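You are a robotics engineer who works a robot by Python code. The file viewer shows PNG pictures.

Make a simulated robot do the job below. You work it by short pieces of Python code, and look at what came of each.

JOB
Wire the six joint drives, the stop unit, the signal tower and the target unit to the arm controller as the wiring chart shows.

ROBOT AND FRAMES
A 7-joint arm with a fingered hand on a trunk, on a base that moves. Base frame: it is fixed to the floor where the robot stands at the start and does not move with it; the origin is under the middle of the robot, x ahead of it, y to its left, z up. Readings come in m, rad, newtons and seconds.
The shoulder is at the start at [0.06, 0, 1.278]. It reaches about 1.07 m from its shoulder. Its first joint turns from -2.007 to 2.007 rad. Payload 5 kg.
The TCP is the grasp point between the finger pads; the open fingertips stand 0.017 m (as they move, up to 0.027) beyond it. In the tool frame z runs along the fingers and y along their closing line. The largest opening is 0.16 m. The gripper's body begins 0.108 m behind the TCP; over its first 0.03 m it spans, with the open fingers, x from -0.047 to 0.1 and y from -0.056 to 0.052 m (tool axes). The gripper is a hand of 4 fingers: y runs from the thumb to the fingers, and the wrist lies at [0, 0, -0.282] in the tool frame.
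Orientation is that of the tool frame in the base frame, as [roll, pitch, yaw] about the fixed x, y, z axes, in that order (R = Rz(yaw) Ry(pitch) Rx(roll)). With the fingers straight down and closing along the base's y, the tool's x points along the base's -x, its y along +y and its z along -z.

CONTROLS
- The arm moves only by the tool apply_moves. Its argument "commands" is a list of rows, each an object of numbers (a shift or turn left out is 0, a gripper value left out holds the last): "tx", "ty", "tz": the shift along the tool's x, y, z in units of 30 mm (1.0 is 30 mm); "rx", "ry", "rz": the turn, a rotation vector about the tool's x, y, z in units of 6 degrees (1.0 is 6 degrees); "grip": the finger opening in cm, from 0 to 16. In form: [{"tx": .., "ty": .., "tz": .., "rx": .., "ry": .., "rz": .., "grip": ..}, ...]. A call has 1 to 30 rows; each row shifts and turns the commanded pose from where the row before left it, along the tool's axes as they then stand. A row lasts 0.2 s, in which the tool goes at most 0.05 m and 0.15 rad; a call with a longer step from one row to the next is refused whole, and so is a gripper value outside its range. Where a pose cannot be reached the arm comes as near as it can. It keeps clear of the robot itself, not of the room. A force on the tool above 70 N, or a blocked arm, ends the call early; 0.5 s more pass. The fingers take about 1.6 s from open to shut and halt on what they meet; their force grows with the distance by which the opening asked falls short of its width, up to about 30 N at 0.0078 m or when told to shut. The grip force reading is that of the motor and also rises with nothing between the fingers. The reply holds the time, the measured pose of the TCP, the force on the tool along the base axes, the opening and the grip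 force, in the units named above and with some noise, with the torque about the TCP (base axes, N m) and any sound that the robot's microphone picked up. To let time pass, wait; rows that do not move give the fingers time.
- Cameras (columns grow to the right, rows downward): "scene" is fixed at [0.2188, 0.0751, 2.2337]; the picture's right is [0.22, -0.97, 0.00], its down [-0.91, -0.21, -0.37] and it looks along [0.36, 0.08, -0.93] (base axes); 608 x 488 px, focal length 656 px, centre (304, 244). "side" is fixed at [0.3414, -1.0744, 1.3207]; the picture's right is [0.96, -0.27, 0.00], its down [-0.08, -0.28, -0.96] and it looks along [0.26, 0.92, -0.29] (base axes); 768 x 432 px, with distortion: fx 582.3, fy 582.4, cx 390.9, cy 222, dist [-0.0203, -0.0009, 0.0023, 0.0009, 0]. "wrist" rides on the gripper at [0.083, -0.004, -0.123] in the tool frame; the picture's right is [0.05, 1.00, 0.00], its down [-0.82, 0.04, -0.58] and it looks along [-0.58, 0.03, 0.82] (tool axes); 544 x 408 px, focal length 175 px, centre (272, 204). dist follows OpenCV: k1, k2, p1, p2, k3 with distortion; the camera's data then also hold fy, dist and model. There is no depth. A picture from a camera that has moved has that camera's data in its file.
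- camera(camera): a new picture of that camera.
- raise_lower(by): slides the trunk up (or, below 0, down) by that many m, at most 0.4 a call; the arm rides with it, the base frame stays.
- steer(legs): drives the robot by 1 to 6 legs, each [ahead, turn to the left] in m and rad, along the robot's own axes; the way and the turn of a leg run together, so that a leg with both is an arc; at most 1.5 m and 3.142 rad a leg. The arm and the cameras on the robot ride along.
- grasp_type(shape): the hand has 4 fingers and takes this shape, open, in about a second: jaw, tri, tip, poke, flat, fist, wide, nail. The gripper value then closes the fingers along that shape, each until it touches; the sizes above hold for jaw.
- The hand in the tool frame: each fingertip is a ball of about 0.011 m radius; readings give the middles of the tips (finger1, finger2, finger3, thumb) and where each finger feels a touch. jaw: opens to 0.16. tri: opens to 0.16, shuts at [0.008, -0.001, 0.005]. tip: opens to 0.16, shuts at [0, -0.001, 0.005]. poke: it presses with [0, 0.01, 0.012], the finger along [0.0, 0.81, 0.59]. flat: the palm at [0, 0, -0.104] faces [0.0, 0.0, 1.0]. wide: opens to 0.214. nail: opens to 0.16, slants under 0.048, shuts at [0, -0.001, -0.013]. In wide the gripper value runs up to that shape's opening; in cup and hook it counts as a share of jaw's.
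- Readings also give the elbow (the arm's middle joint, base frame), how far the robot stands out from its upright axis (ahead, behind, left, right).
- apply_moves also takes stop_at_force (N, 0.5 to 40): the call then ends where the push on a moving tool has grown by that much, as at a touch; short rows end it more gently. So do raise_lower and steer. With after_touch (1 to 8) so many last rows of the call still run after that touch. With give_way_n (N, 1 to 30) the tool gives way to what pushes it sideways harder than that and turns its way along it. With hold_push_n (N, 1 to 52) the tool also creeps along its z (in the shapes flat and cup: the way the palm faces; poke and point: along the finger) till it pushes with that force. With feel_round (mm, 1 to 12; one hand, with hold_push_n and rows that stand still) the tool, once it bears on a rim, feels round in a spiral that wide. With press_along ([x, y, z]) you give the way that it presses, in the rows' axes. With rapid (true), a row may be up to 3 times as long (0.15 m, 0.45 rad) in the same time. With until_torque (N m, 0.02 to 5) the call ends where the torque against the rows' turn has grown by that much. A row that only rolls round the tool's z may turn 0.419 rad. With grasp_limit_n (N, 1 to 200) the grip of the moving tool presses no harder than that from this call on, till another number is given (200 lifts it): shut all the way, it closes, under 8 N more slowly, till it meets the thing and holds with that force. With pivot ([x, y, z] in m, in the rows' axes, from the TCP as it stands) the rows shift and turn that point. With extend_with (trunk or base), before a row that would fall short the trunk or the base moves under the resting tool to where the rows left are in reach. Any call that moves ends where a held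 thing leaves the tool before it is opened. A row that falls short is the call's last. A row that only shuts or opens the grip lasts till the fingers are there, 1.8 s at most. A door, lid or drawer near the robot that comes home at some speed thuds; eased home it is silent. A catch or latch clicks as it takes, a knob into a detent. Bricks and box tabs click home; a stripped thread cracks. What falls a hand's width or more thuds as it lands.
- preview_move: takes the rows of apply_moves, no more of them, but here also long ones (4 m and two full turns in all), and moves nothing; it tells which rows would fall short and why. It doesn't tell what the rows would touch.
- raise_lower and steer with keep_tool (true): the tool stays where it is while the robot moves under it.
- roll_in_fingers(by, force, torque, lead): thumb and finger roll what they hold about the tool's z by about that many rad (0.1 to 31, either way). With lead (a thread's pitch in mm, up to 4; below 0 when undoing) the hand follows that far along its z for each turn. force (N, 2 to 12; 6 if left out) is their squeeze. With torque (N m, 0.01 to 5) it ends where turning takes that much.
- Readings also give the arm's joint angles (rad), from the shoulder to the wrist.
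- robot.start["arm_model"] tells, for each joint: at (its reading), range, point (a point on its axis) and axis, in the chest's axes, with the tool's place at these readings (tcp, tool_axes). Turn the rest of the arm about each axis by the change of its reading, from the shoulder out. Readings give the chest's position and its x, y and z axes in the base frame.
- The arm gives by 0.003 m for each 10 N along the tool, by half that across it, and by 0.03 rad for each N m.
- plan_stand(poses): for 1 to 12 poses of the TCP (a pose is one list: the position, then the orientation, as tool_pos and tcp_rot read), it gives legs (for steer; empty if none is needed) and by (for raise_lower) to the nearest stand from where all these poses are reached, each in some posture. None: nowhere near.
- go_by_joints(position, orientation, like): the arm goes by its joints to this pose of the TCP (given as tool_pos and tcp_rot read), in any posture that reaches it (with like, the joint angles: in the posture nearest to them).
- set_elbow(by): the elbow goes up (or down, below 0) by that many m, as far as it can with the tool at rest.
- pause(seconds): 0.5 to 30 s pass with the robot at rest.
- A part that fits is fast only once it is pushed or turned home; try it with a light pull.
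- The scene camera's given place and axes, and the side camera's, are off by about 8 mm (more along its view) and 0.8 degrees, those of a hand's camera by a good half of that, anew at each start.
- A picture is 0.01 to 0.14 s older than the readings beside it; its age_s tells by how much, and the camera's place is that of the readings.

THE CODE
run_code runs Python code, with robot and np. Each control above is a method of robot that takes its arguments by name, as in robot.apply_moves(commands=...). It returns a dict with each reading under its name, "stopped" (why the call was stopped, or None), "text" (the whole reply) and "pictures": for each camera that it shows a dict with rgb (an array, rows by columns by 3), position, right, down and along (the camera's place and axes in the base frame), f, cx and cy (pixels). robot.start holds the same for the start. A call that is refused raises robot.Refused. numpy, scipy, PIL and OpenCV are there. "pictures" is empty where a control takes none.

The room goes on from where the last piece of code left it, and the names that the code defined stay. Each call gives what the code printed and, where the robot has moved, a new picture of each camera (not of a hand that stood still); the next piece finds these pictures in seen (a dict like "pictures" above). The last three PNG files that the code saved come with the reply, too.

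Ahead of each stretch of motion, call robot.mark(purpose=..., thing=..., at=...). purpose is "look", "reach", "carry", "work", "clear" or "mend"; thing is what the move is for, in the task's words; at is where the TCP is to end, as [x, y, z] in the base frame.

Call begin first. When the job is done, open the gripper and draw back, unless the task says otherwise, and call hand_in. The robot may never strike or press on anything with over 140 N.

Request:
begin()

```text
The code runs in /workdir/runs/start0.
clock: 0.0
tool_pos: [0.467, -0.2376, 1.1333]
tcp_rot: [3.141, 0.0, 3.14]
contact_force: [0.1, -0.2, 0.1]
torque: [-0.01, -0.01, 0.02]
gripper_width: 0.1603
grip_force: 0.1
shape: jaw
fingertips: [[0.0298, 0.0905, 0.0078], [-0.0002, 0.0894, 0.0071], [-0.0304, 0.0904, 0.0068], [-0.0005, -0.0918, 0.0033]]
joint angles: [0.166, 0.305, -0.415, 1.99, -0.117, 1.026, -2.51]
elbow: [0.206, -0.0412, 1.6348]
trunk travel left (down, up): [-0.887, 0.103]
robot x, y, heading: [-0.0056, 0.0004, 0.002]
stands out: [0.534, 0.302, 0.345, 0.346]
chest position: [0.0004, -0.0006, 1.2792]
chest axes: [[1.0, 0.0, 0.0], [0.0, 1.0, 0.0], [0.0, 0.0, 1.0]]
at 0 s; pictures: scene, wrist, side
```

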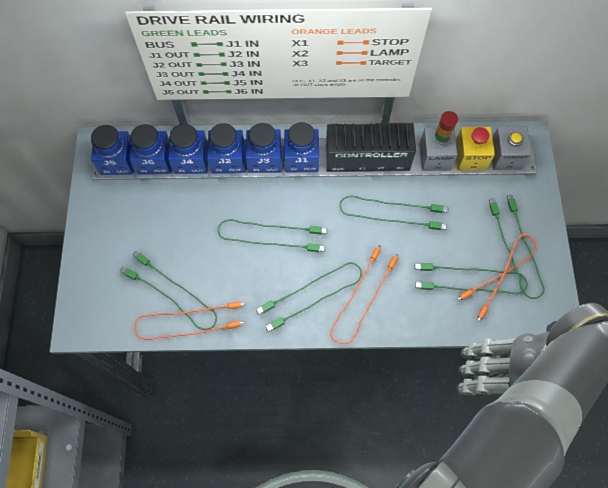

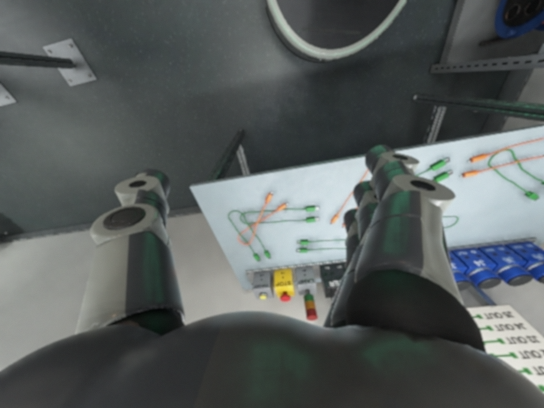

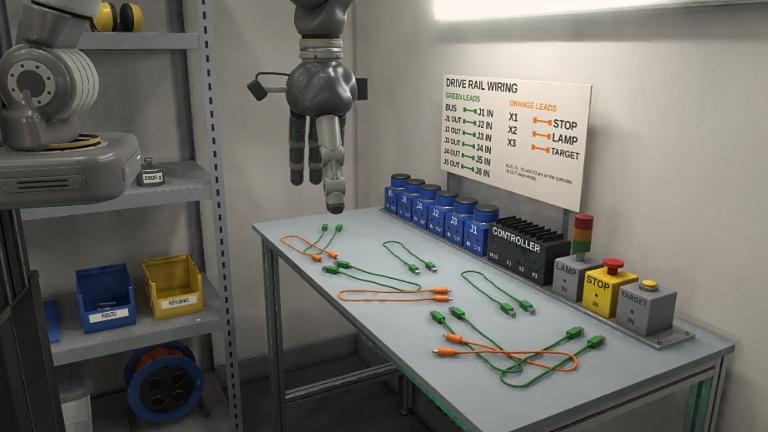

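```python
import cv2, numpy as np
from PIL import Image
S=robot.start
print(S.keys())
for k,v in S['pictures'].items():
    print(k,{a:(b if a!='rgb' else b.shape) for a,b in v.items()})
print(S['arm_model'])
print(S['text'])
def crop(img,x0,y0,x1,y1,s,name):
    c=img[y0:y1,x0:x1]
    c=cv2.resize(c,None,fx=s,fy=s,interpolation=cv2.INTER_CUBIC)
    Image.fromarray(c).save(name)
sc=S['pictures']['scene']['rgb']; sd=S['pictures']['side']['rgb']
crop(sc,70,0,320,200,5,'a.png')
crop(sc,300,0,560,200,5,'b.png')
crop(sd,370,60,730,360,4,'c.png')
```

```text
dict_keys(['stopped', 'text', 'clock', 'tool_pos', 'tcp_rot', 'contact_force', 'torque', 'gripper_width', 'grip_force', 'shape', 'fingertips', 'joint angles', 'elbow', 'trunk travel left (down, up)', 'robot x, y, heading', 'stands out', 'chest position', 'chest axes', 'pictures', 'arm_model'])
scene {'position': array([0.2188, 0.0751, 2.2337]), 'right': array([ 0.2246, -0.9745,  0.    ]), 'down': array([-0.9058, -0.2087, -0.3688]), 'along': array([ 0.3594,  0.0828, -0.9295]), 'f': 655.9, 'cx': 304.0, 'cy': 244.0, 'age_s': 0.028, 'rgb': (488, 608, 3)}
wrist {'position': array([ 0.3849, -0.2421,  1.2557]), 'right': array([-0.0515,  0.9987,  0.0021]), 'down': array([0.8159, 0.0409, 0.5768]), 'along': array([ 0.5759,  0.0314, -0.8169]), 'f': 175.4, 'cx': 272.0, 'cy': 204.0, 'age_s': 0.021, 'rgb': (408, 544, 3)}
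side {'position': array([ 0.3414, -1.0744,  1.3207]), 'right': array([ 0.9638, -0.2665,  0.    ]), 'down': array([-0.0762, -0.2757, -0.9582]), 'along': array([ 0.2554,  0.9236, -0.286 ]), 'f': 582.3, 'cx': 390.9, 'cy': 222.0, 'fy': 582.4, 'dist': array([-0.0203, -0.0009,  0.0023,  0.0009,  0.    ]), 'model': 'radial', 'age_s': 0.016, 'rgb': (432, 768, 3)}
{'at': [0.16511, 0.30456, -0.41539, 1.9902, -0.11659, 1.02556, -2.51013], 'range': [[-1.95477, 1.95477], [-0.31416, 2.70526], [-2.56563, 2.56563], [0.03491, 2.56563], [-2.86234, 2.86234], [-2.86234, 2.86234], [-3.00197, 3.00197]], 'point': [[0.0599, 0.0, -0.0999], [0.0599, 0.0, 0.0001], [0.0943, -0.0057, 0.1108], [0.2058, -0.0405, 0.3583], [0.3054, -0.1107, 0.308], [0.4672, -0.2375, 0.1371], [0.4673, -0.2376, 0.0671]], 'axis': [[0.0, 0.0, -1.0], [0.1644, 0.9864, 0.0], [0.2958, -0.0493, 0.954], [0.5302, 0.8392, -0.121], [0.6054, -0.4746, -0.639], [0.699, 0.5111, -0.5002], [0.0001, -0.0001, -1.0]], 'slides': [False, False, False, False, False, False, False], 'tcp': [0.4673, -0.2376, -0.1446], 'tool_axes': [[-1.0, 0.0, -0.0001], [0.0, 1.0, -0.0001], [0.0001, -0.0001, -1.0]]}
clock: 0.0
tool_pos: [0.467, -0.2376, 1.1333]
tcp_rot: [3.141, 0.0, 3.14]
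contact_force: [0.1, -0.2, 0.1]
torque: [-0.01, -0.01, 0.02]
gripper_width: 0.1603
grip_force: 0.1
shape: jaw
fingertips: [[0.0298, 0.0905, 0.0078], [-0.0002, 0.0894, 0.0071], [-0.0304, 0.0904, 0.0068], [-0.0005, -0.0918, 0.0033]]
joint angles: [0.166, 0.305, -0.415, 1.99, -0.117, 1.026, -2.51]
elbow: [0.206, -0.0412, 1.6348]
trunk travel left (down, up): [-0.887, 0.103]
robot x, y, heading: [-0.0056, 0.0004, 0.002]
stands out: [0.534, 0.302, 0.345, 0.346]
chest position: [0.0004, -0.0006, 1.2792]
chest axes: [[1.0, 0.0, 0.0], [0.0, 1.0, 0.0], [0.0, 0.0, 1.0]]
at 0 s; pictures: a.png, b.png, c.png
```

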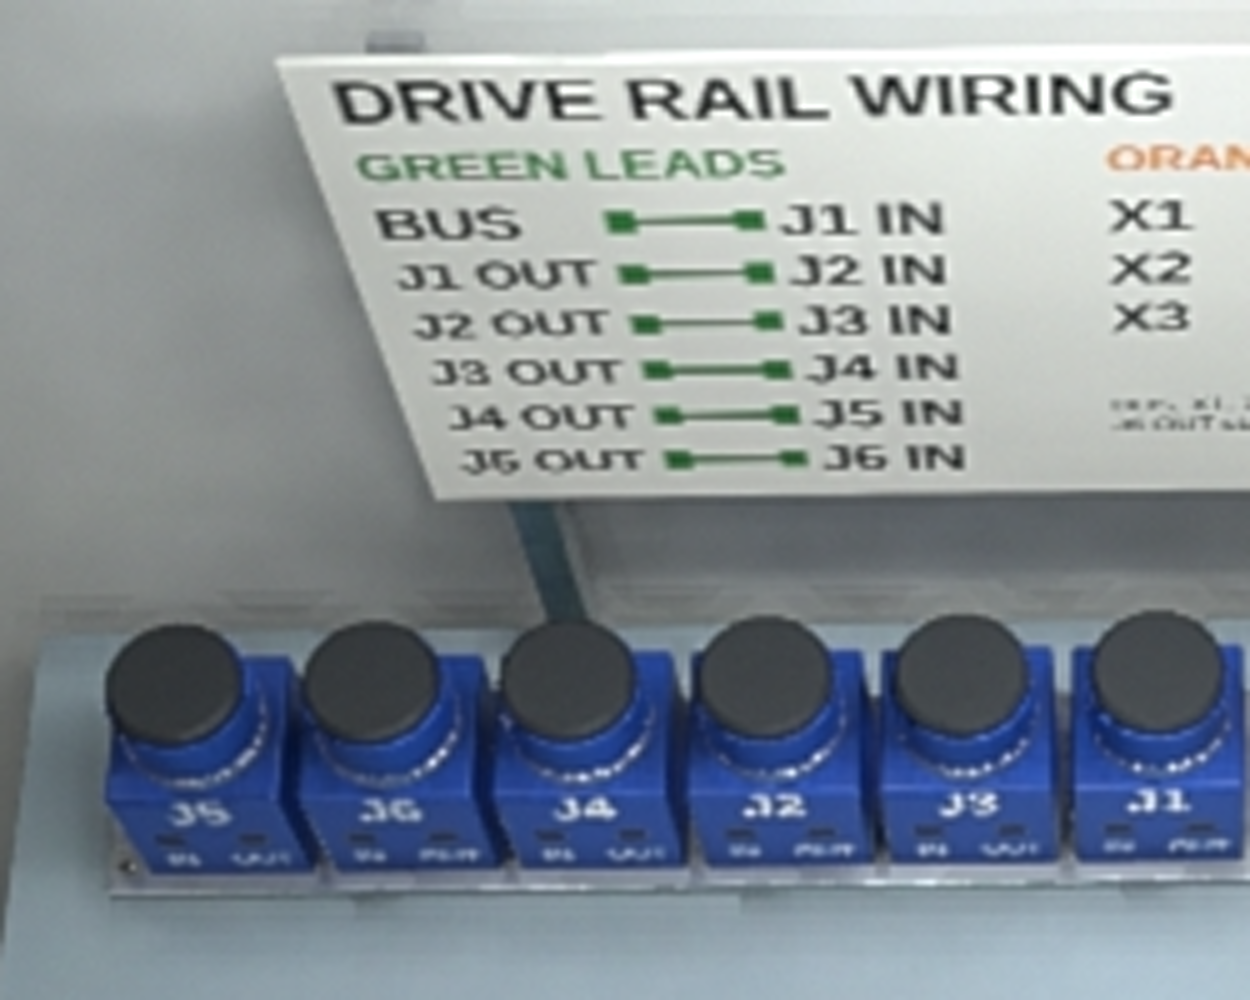

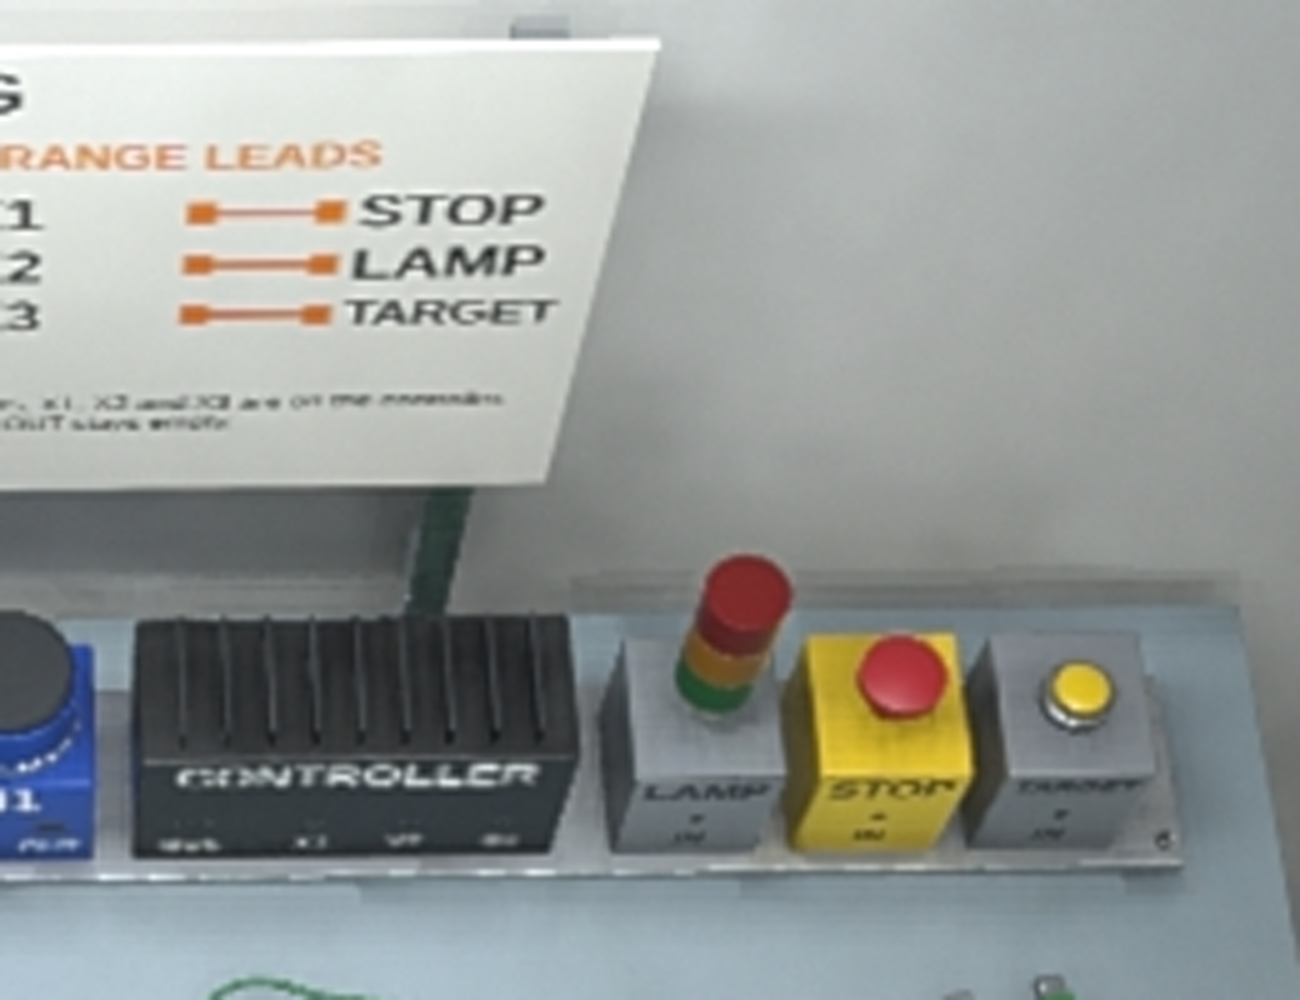

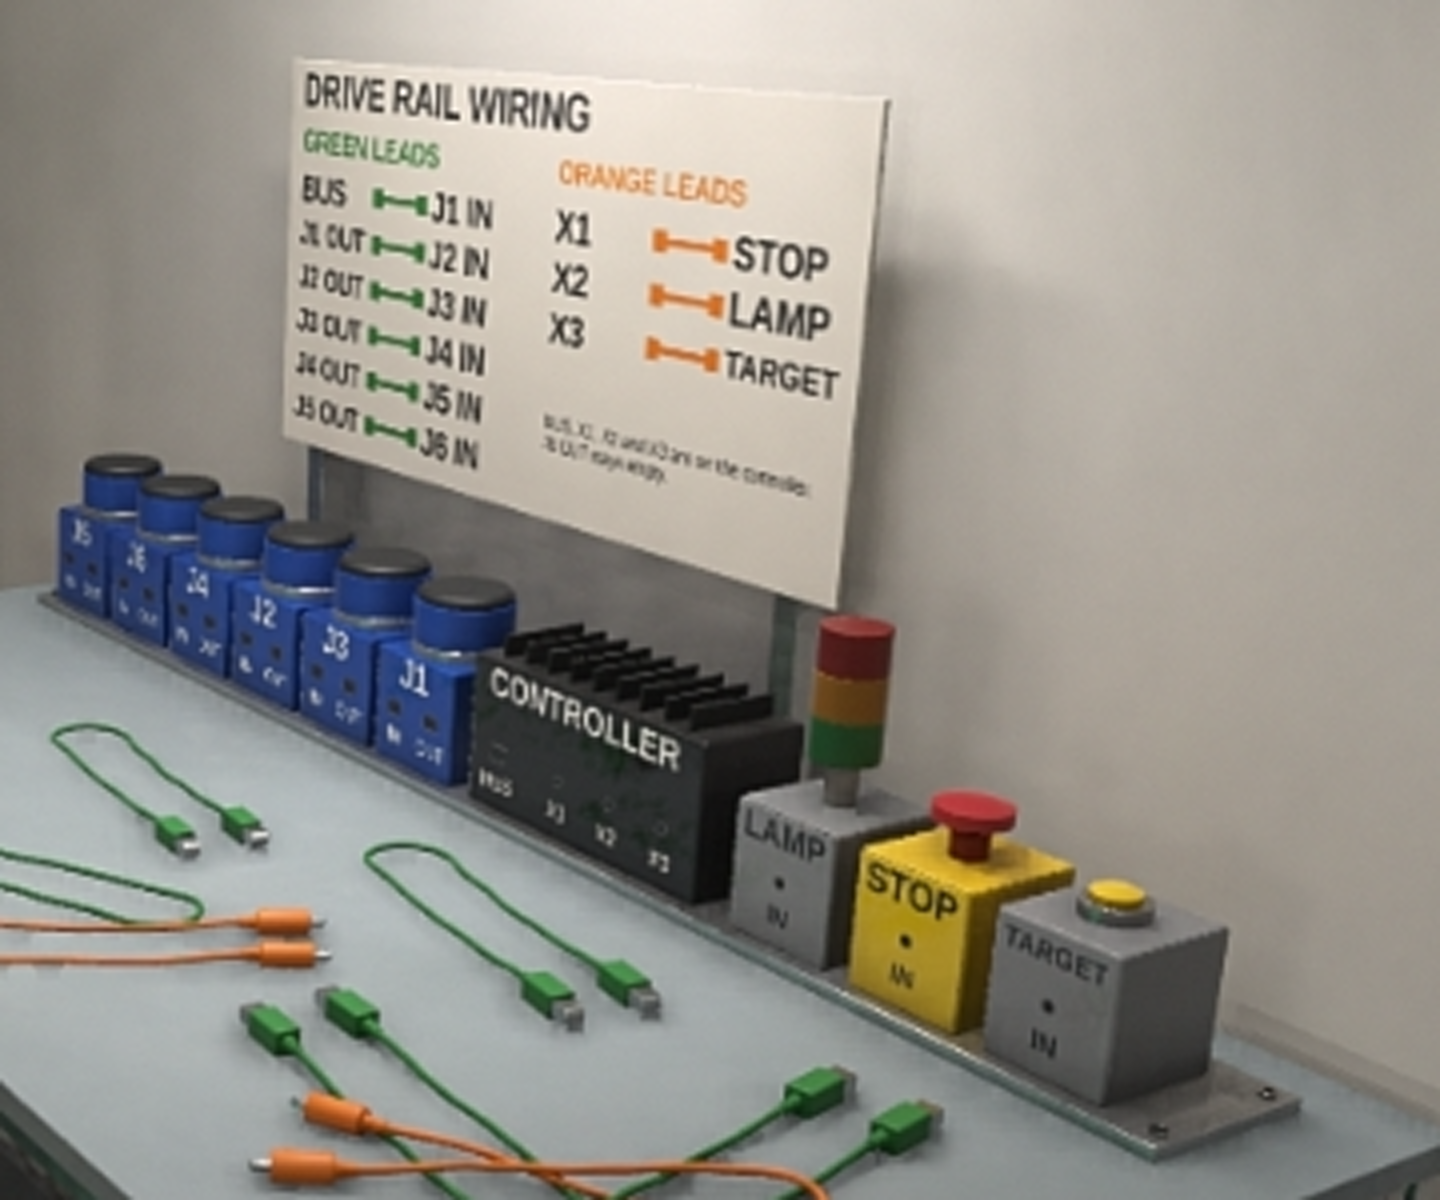

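```python
def avg(cam,n=12):
    ims=[];p=None
    for i in range(n):
        r=robot.camera(camera=cam); p=r['pictures'][cam]; ims.append(p['rgb'].astype(np.float32))
    p=dict(p); p['rgb']=np.clip(np.mean(ims,0),0,255).astype(np.uint8); p['f32']=np.mean(ims,0)
    return p
SC0=avg('scene',16); SD0=avg('side',16); WR0=avg('wrist',8)
print(robot.camera(camera='scene')['text'])
crop(SC0['rgb'],100,190,360,360,5,'a.png')
crop(SC0['rgb'],320,180,580,360,5,'b.png')
crop(SD0['rgb'],260,200,640,400,4,'c.png')
```

```text
taken
at 0 s; pictures: a.png, b.png, c.png
```

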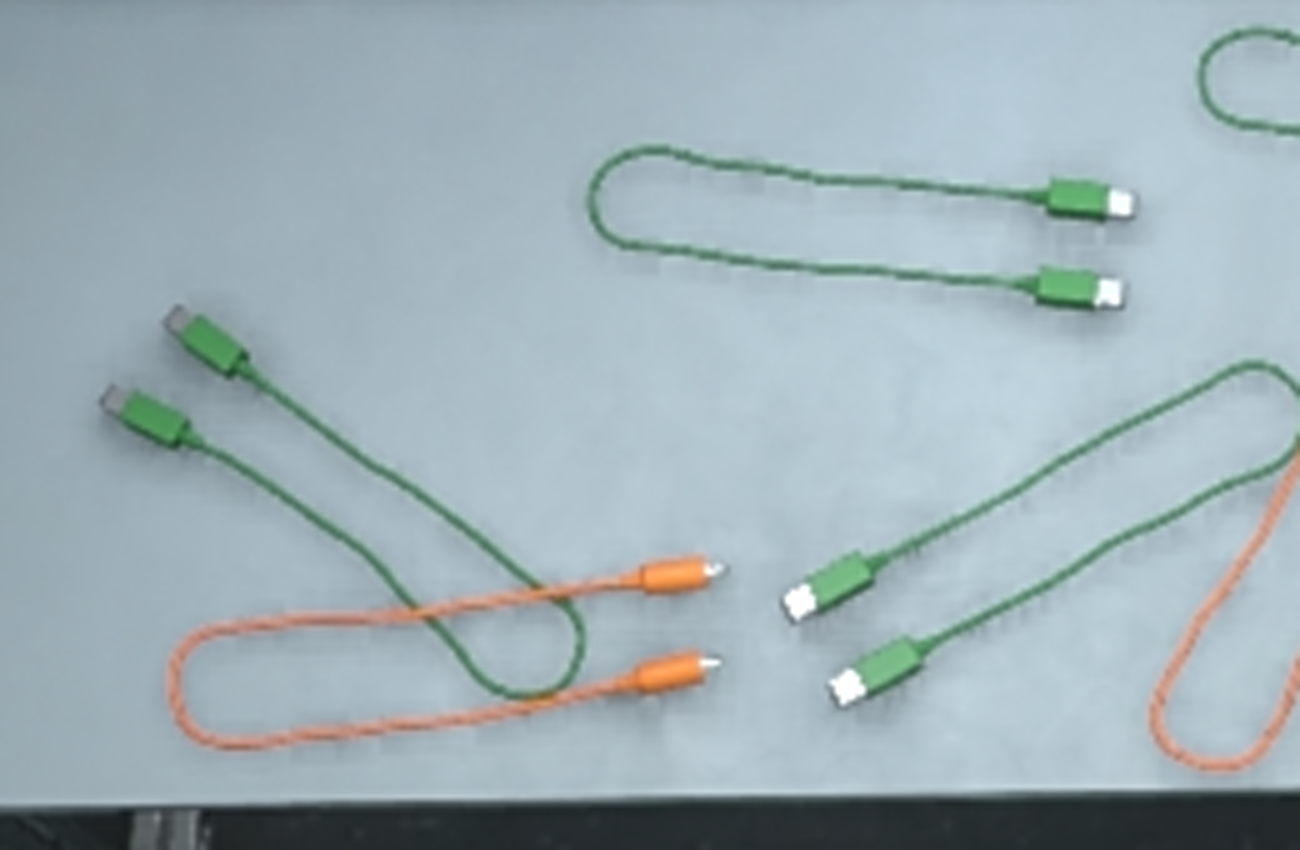

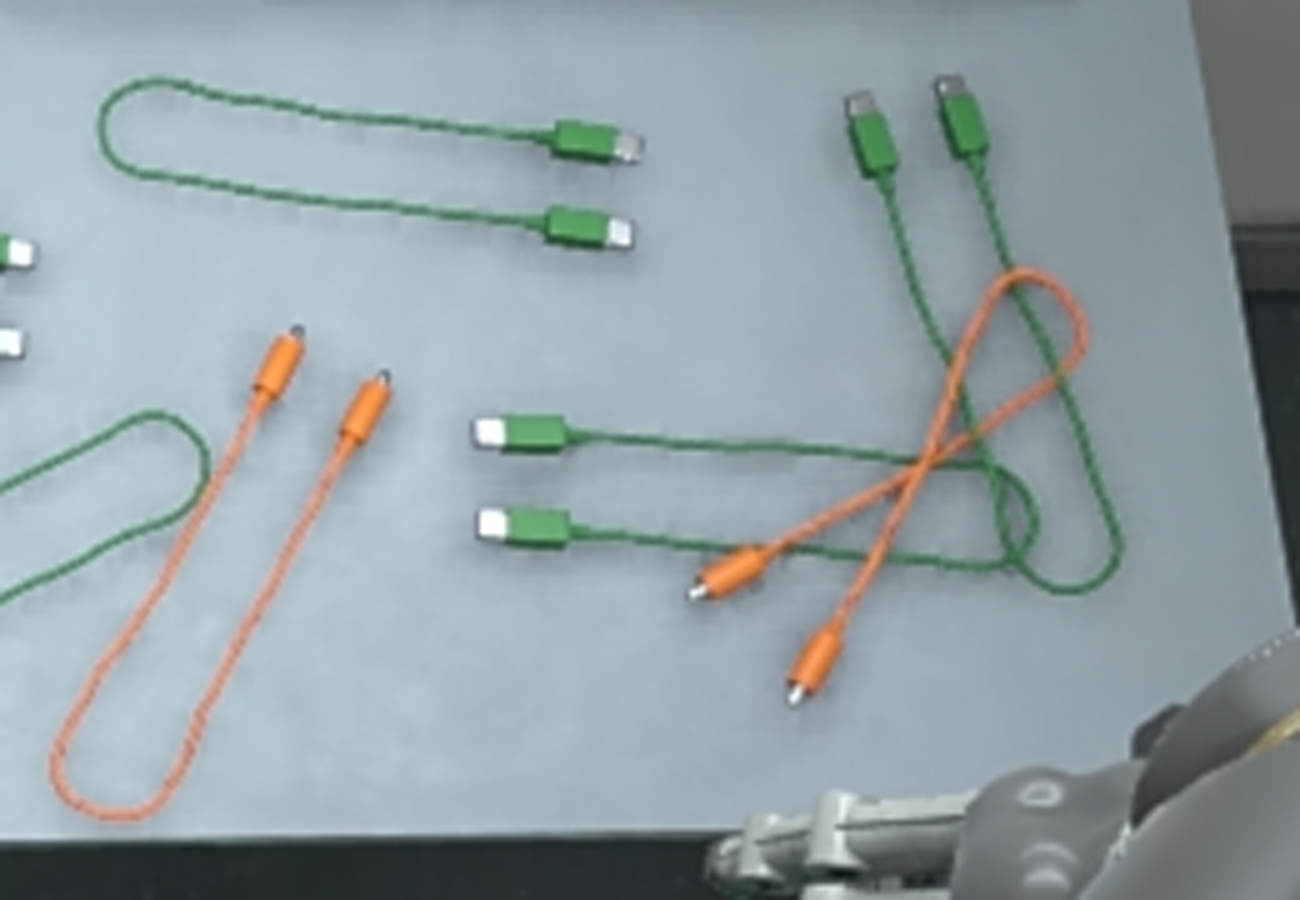

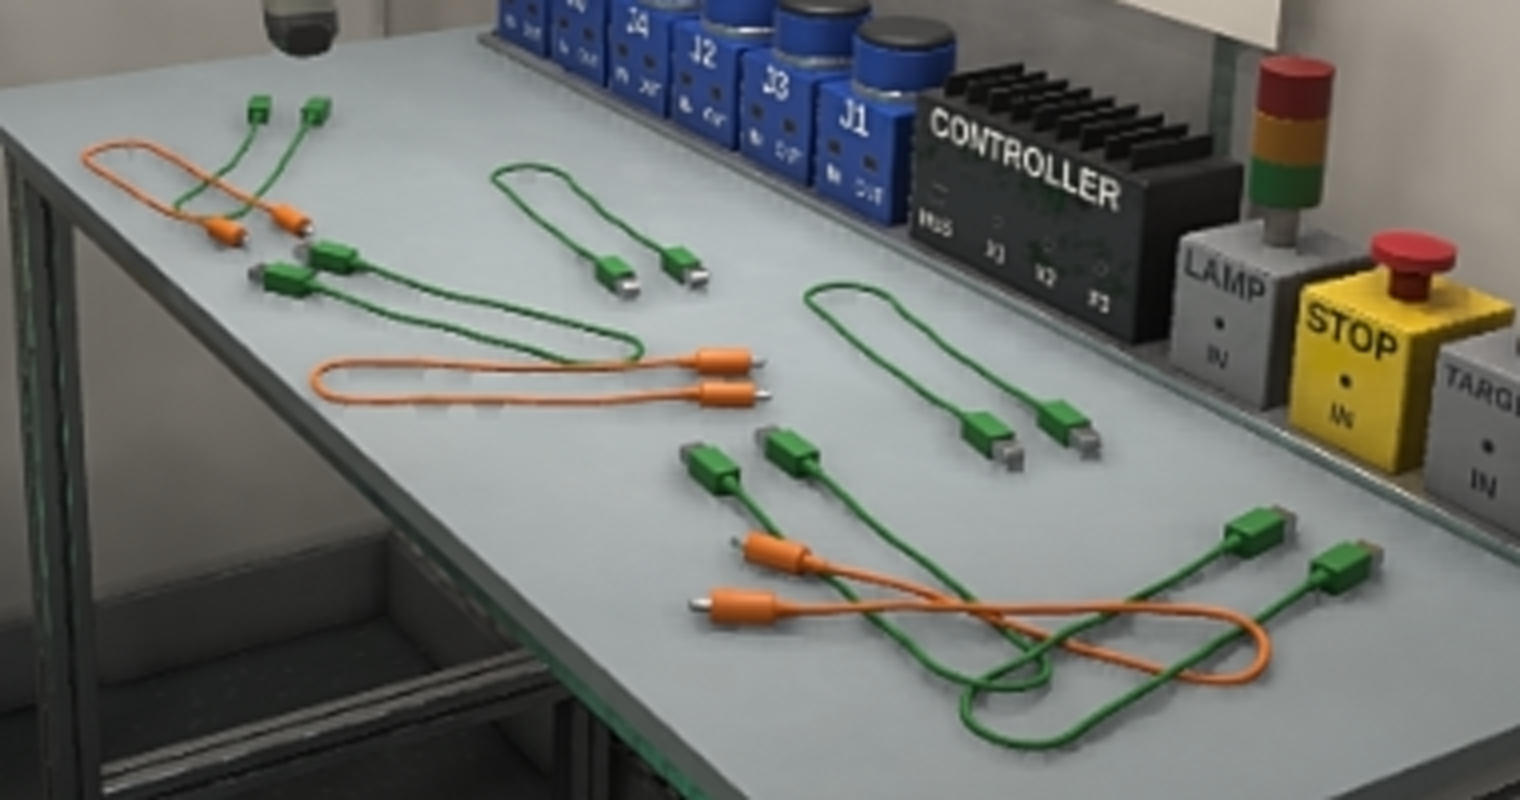

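```python
def cropL(img,x0,y0,x1,y1,s,name=None,gam=1.0,grid=0):
    c=img[y0:y1,x0:x1].astype(np.float32)
    c=cv2.resize(c,None,fx=s,fy=s,interpolation=cv2.INTER_LANCZOS4)
    c=np.clip(c,0,255)
    if gam!=1: c=255*(c/255)**gam
    c=c.astype(np.uint8).copy()
    if grid:
        for x in range((x0//grid+1)*grid,x1,grid):
            X=int((x-x0+0.5)*s); cv2.line(c,(X,0),(X,8),(255,255,0),1); cv2.putText(c,str(x),(X+2,20),0,0.4,(255,255,0),1)
        for y in range((y0//grid+1)*grid,y1,grid):
            Y=int((y-y0+0.5)*s); cv2.line(c,(0,Y),(8,Y),(255,255,0),1); cv2.putText(c,str(y),(10,Y+4),0,0.4,(255,255,0),1)
    if name: Image.fromarray(c).save(name)
    return c
cropL(SD0['f32'],490,290,620,360,11,'a.png',grid=10)
cropL(SD0['f32'],430,200,560,290,11,'b.png',gam=0.6,grid=10)
cropL(SC0['f32'],280,140,420,185,10,'c.png',gam=0.6,grid=10)
```

```text
at 0 s; pictures: a.png, b.png, c.png
```

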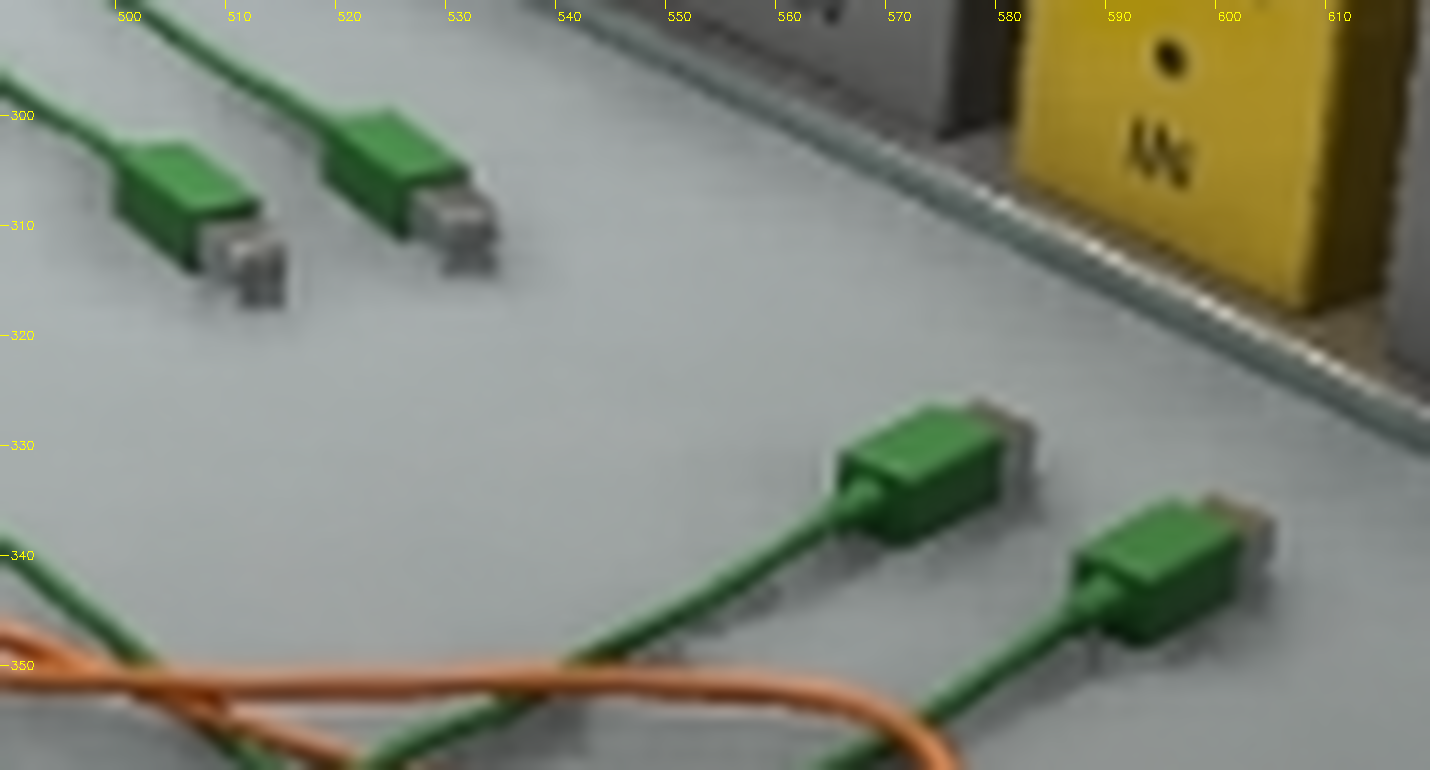

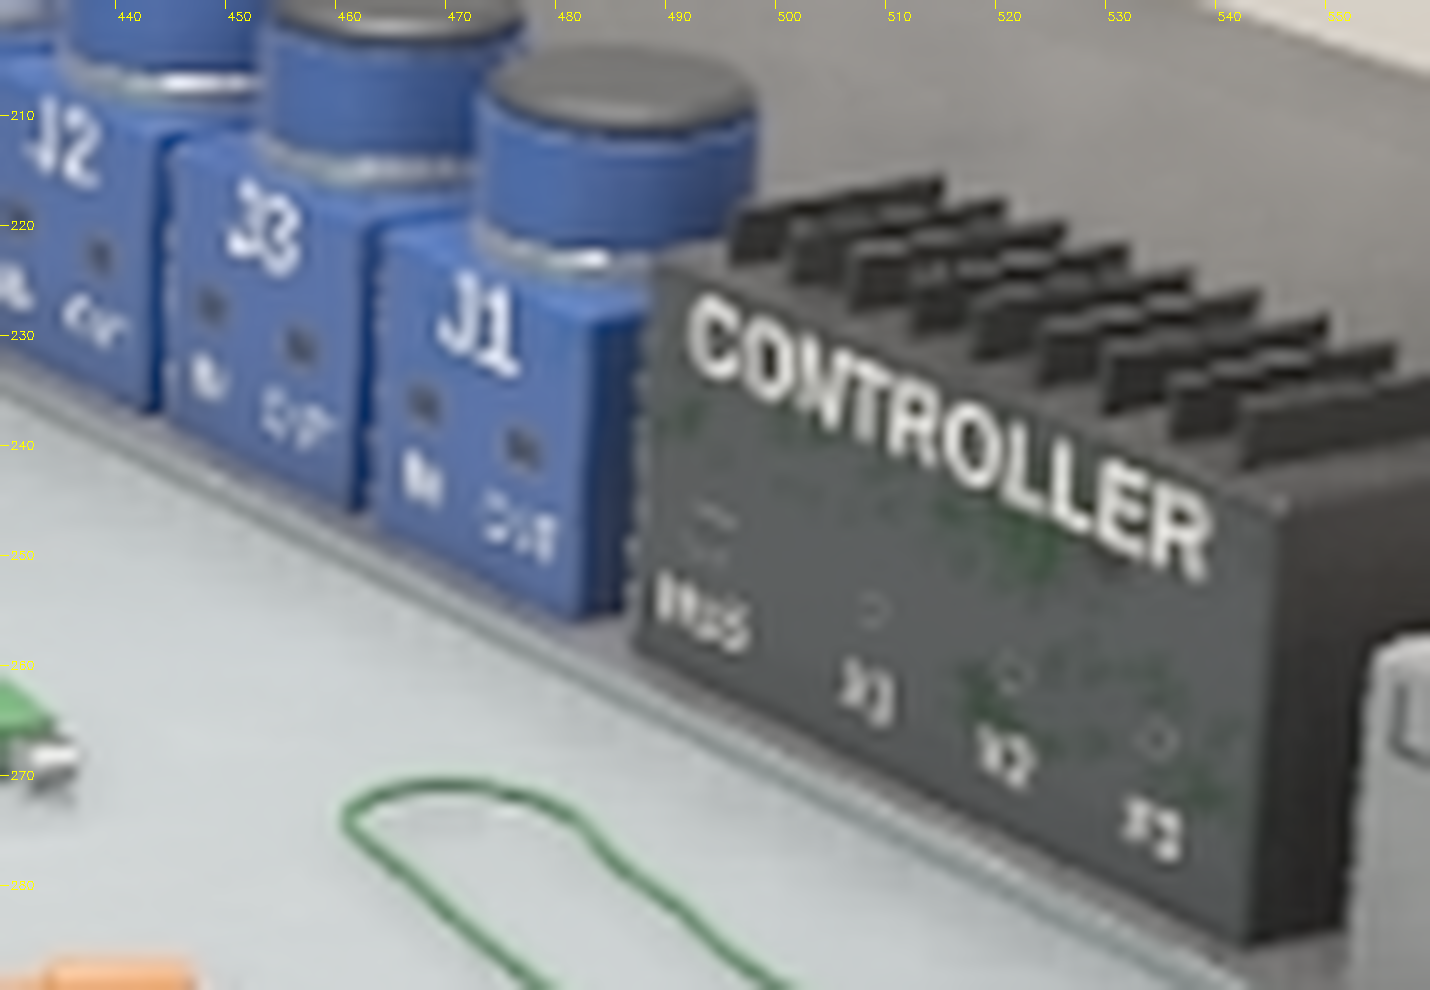

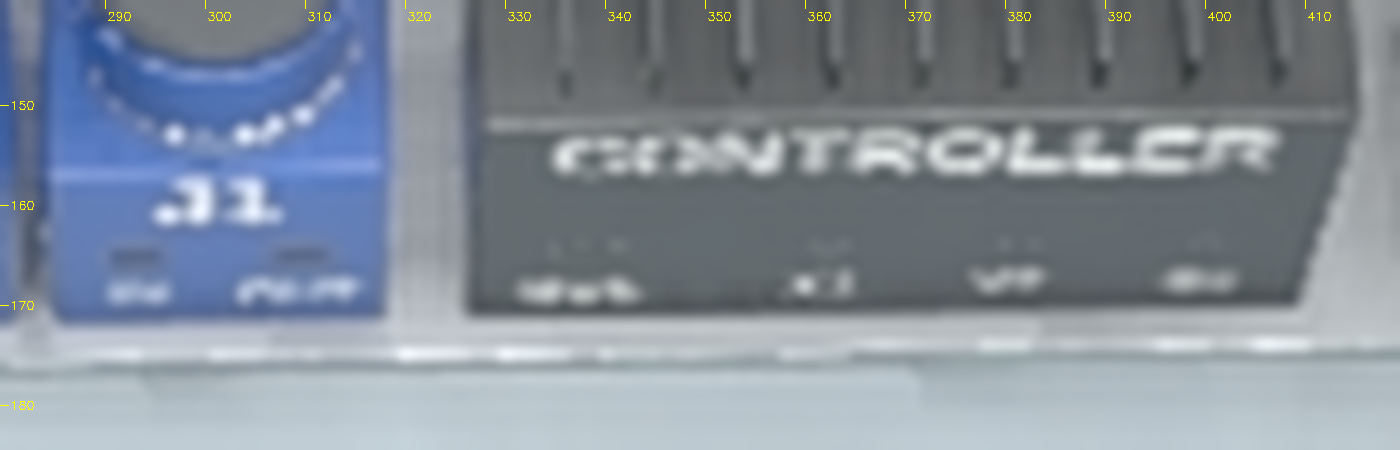

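```python
cropL(SD0['f32'],375,170,475,250,13,'a.png',gam=0.7,grid=10)
cropL(SD0['f32'],545,240,700,360,9,'b.png',gam=0.7,grid=10)
a=cropL(SC0['f32'],85,145,215,185,11,gam=0.7,grid=10)
b=cropL(SC0['f32'],200,145,330,185,11,gam=0.7,grid=10)
c=cropL(SC0['f32'],412,145,542,185,11,gam=0.7,grid=10)
Image.fromarray(np.vstack([a,b,c])).save('c.png')
```

```text
at 0 s; pictures: a.png, b.png, c.png
```

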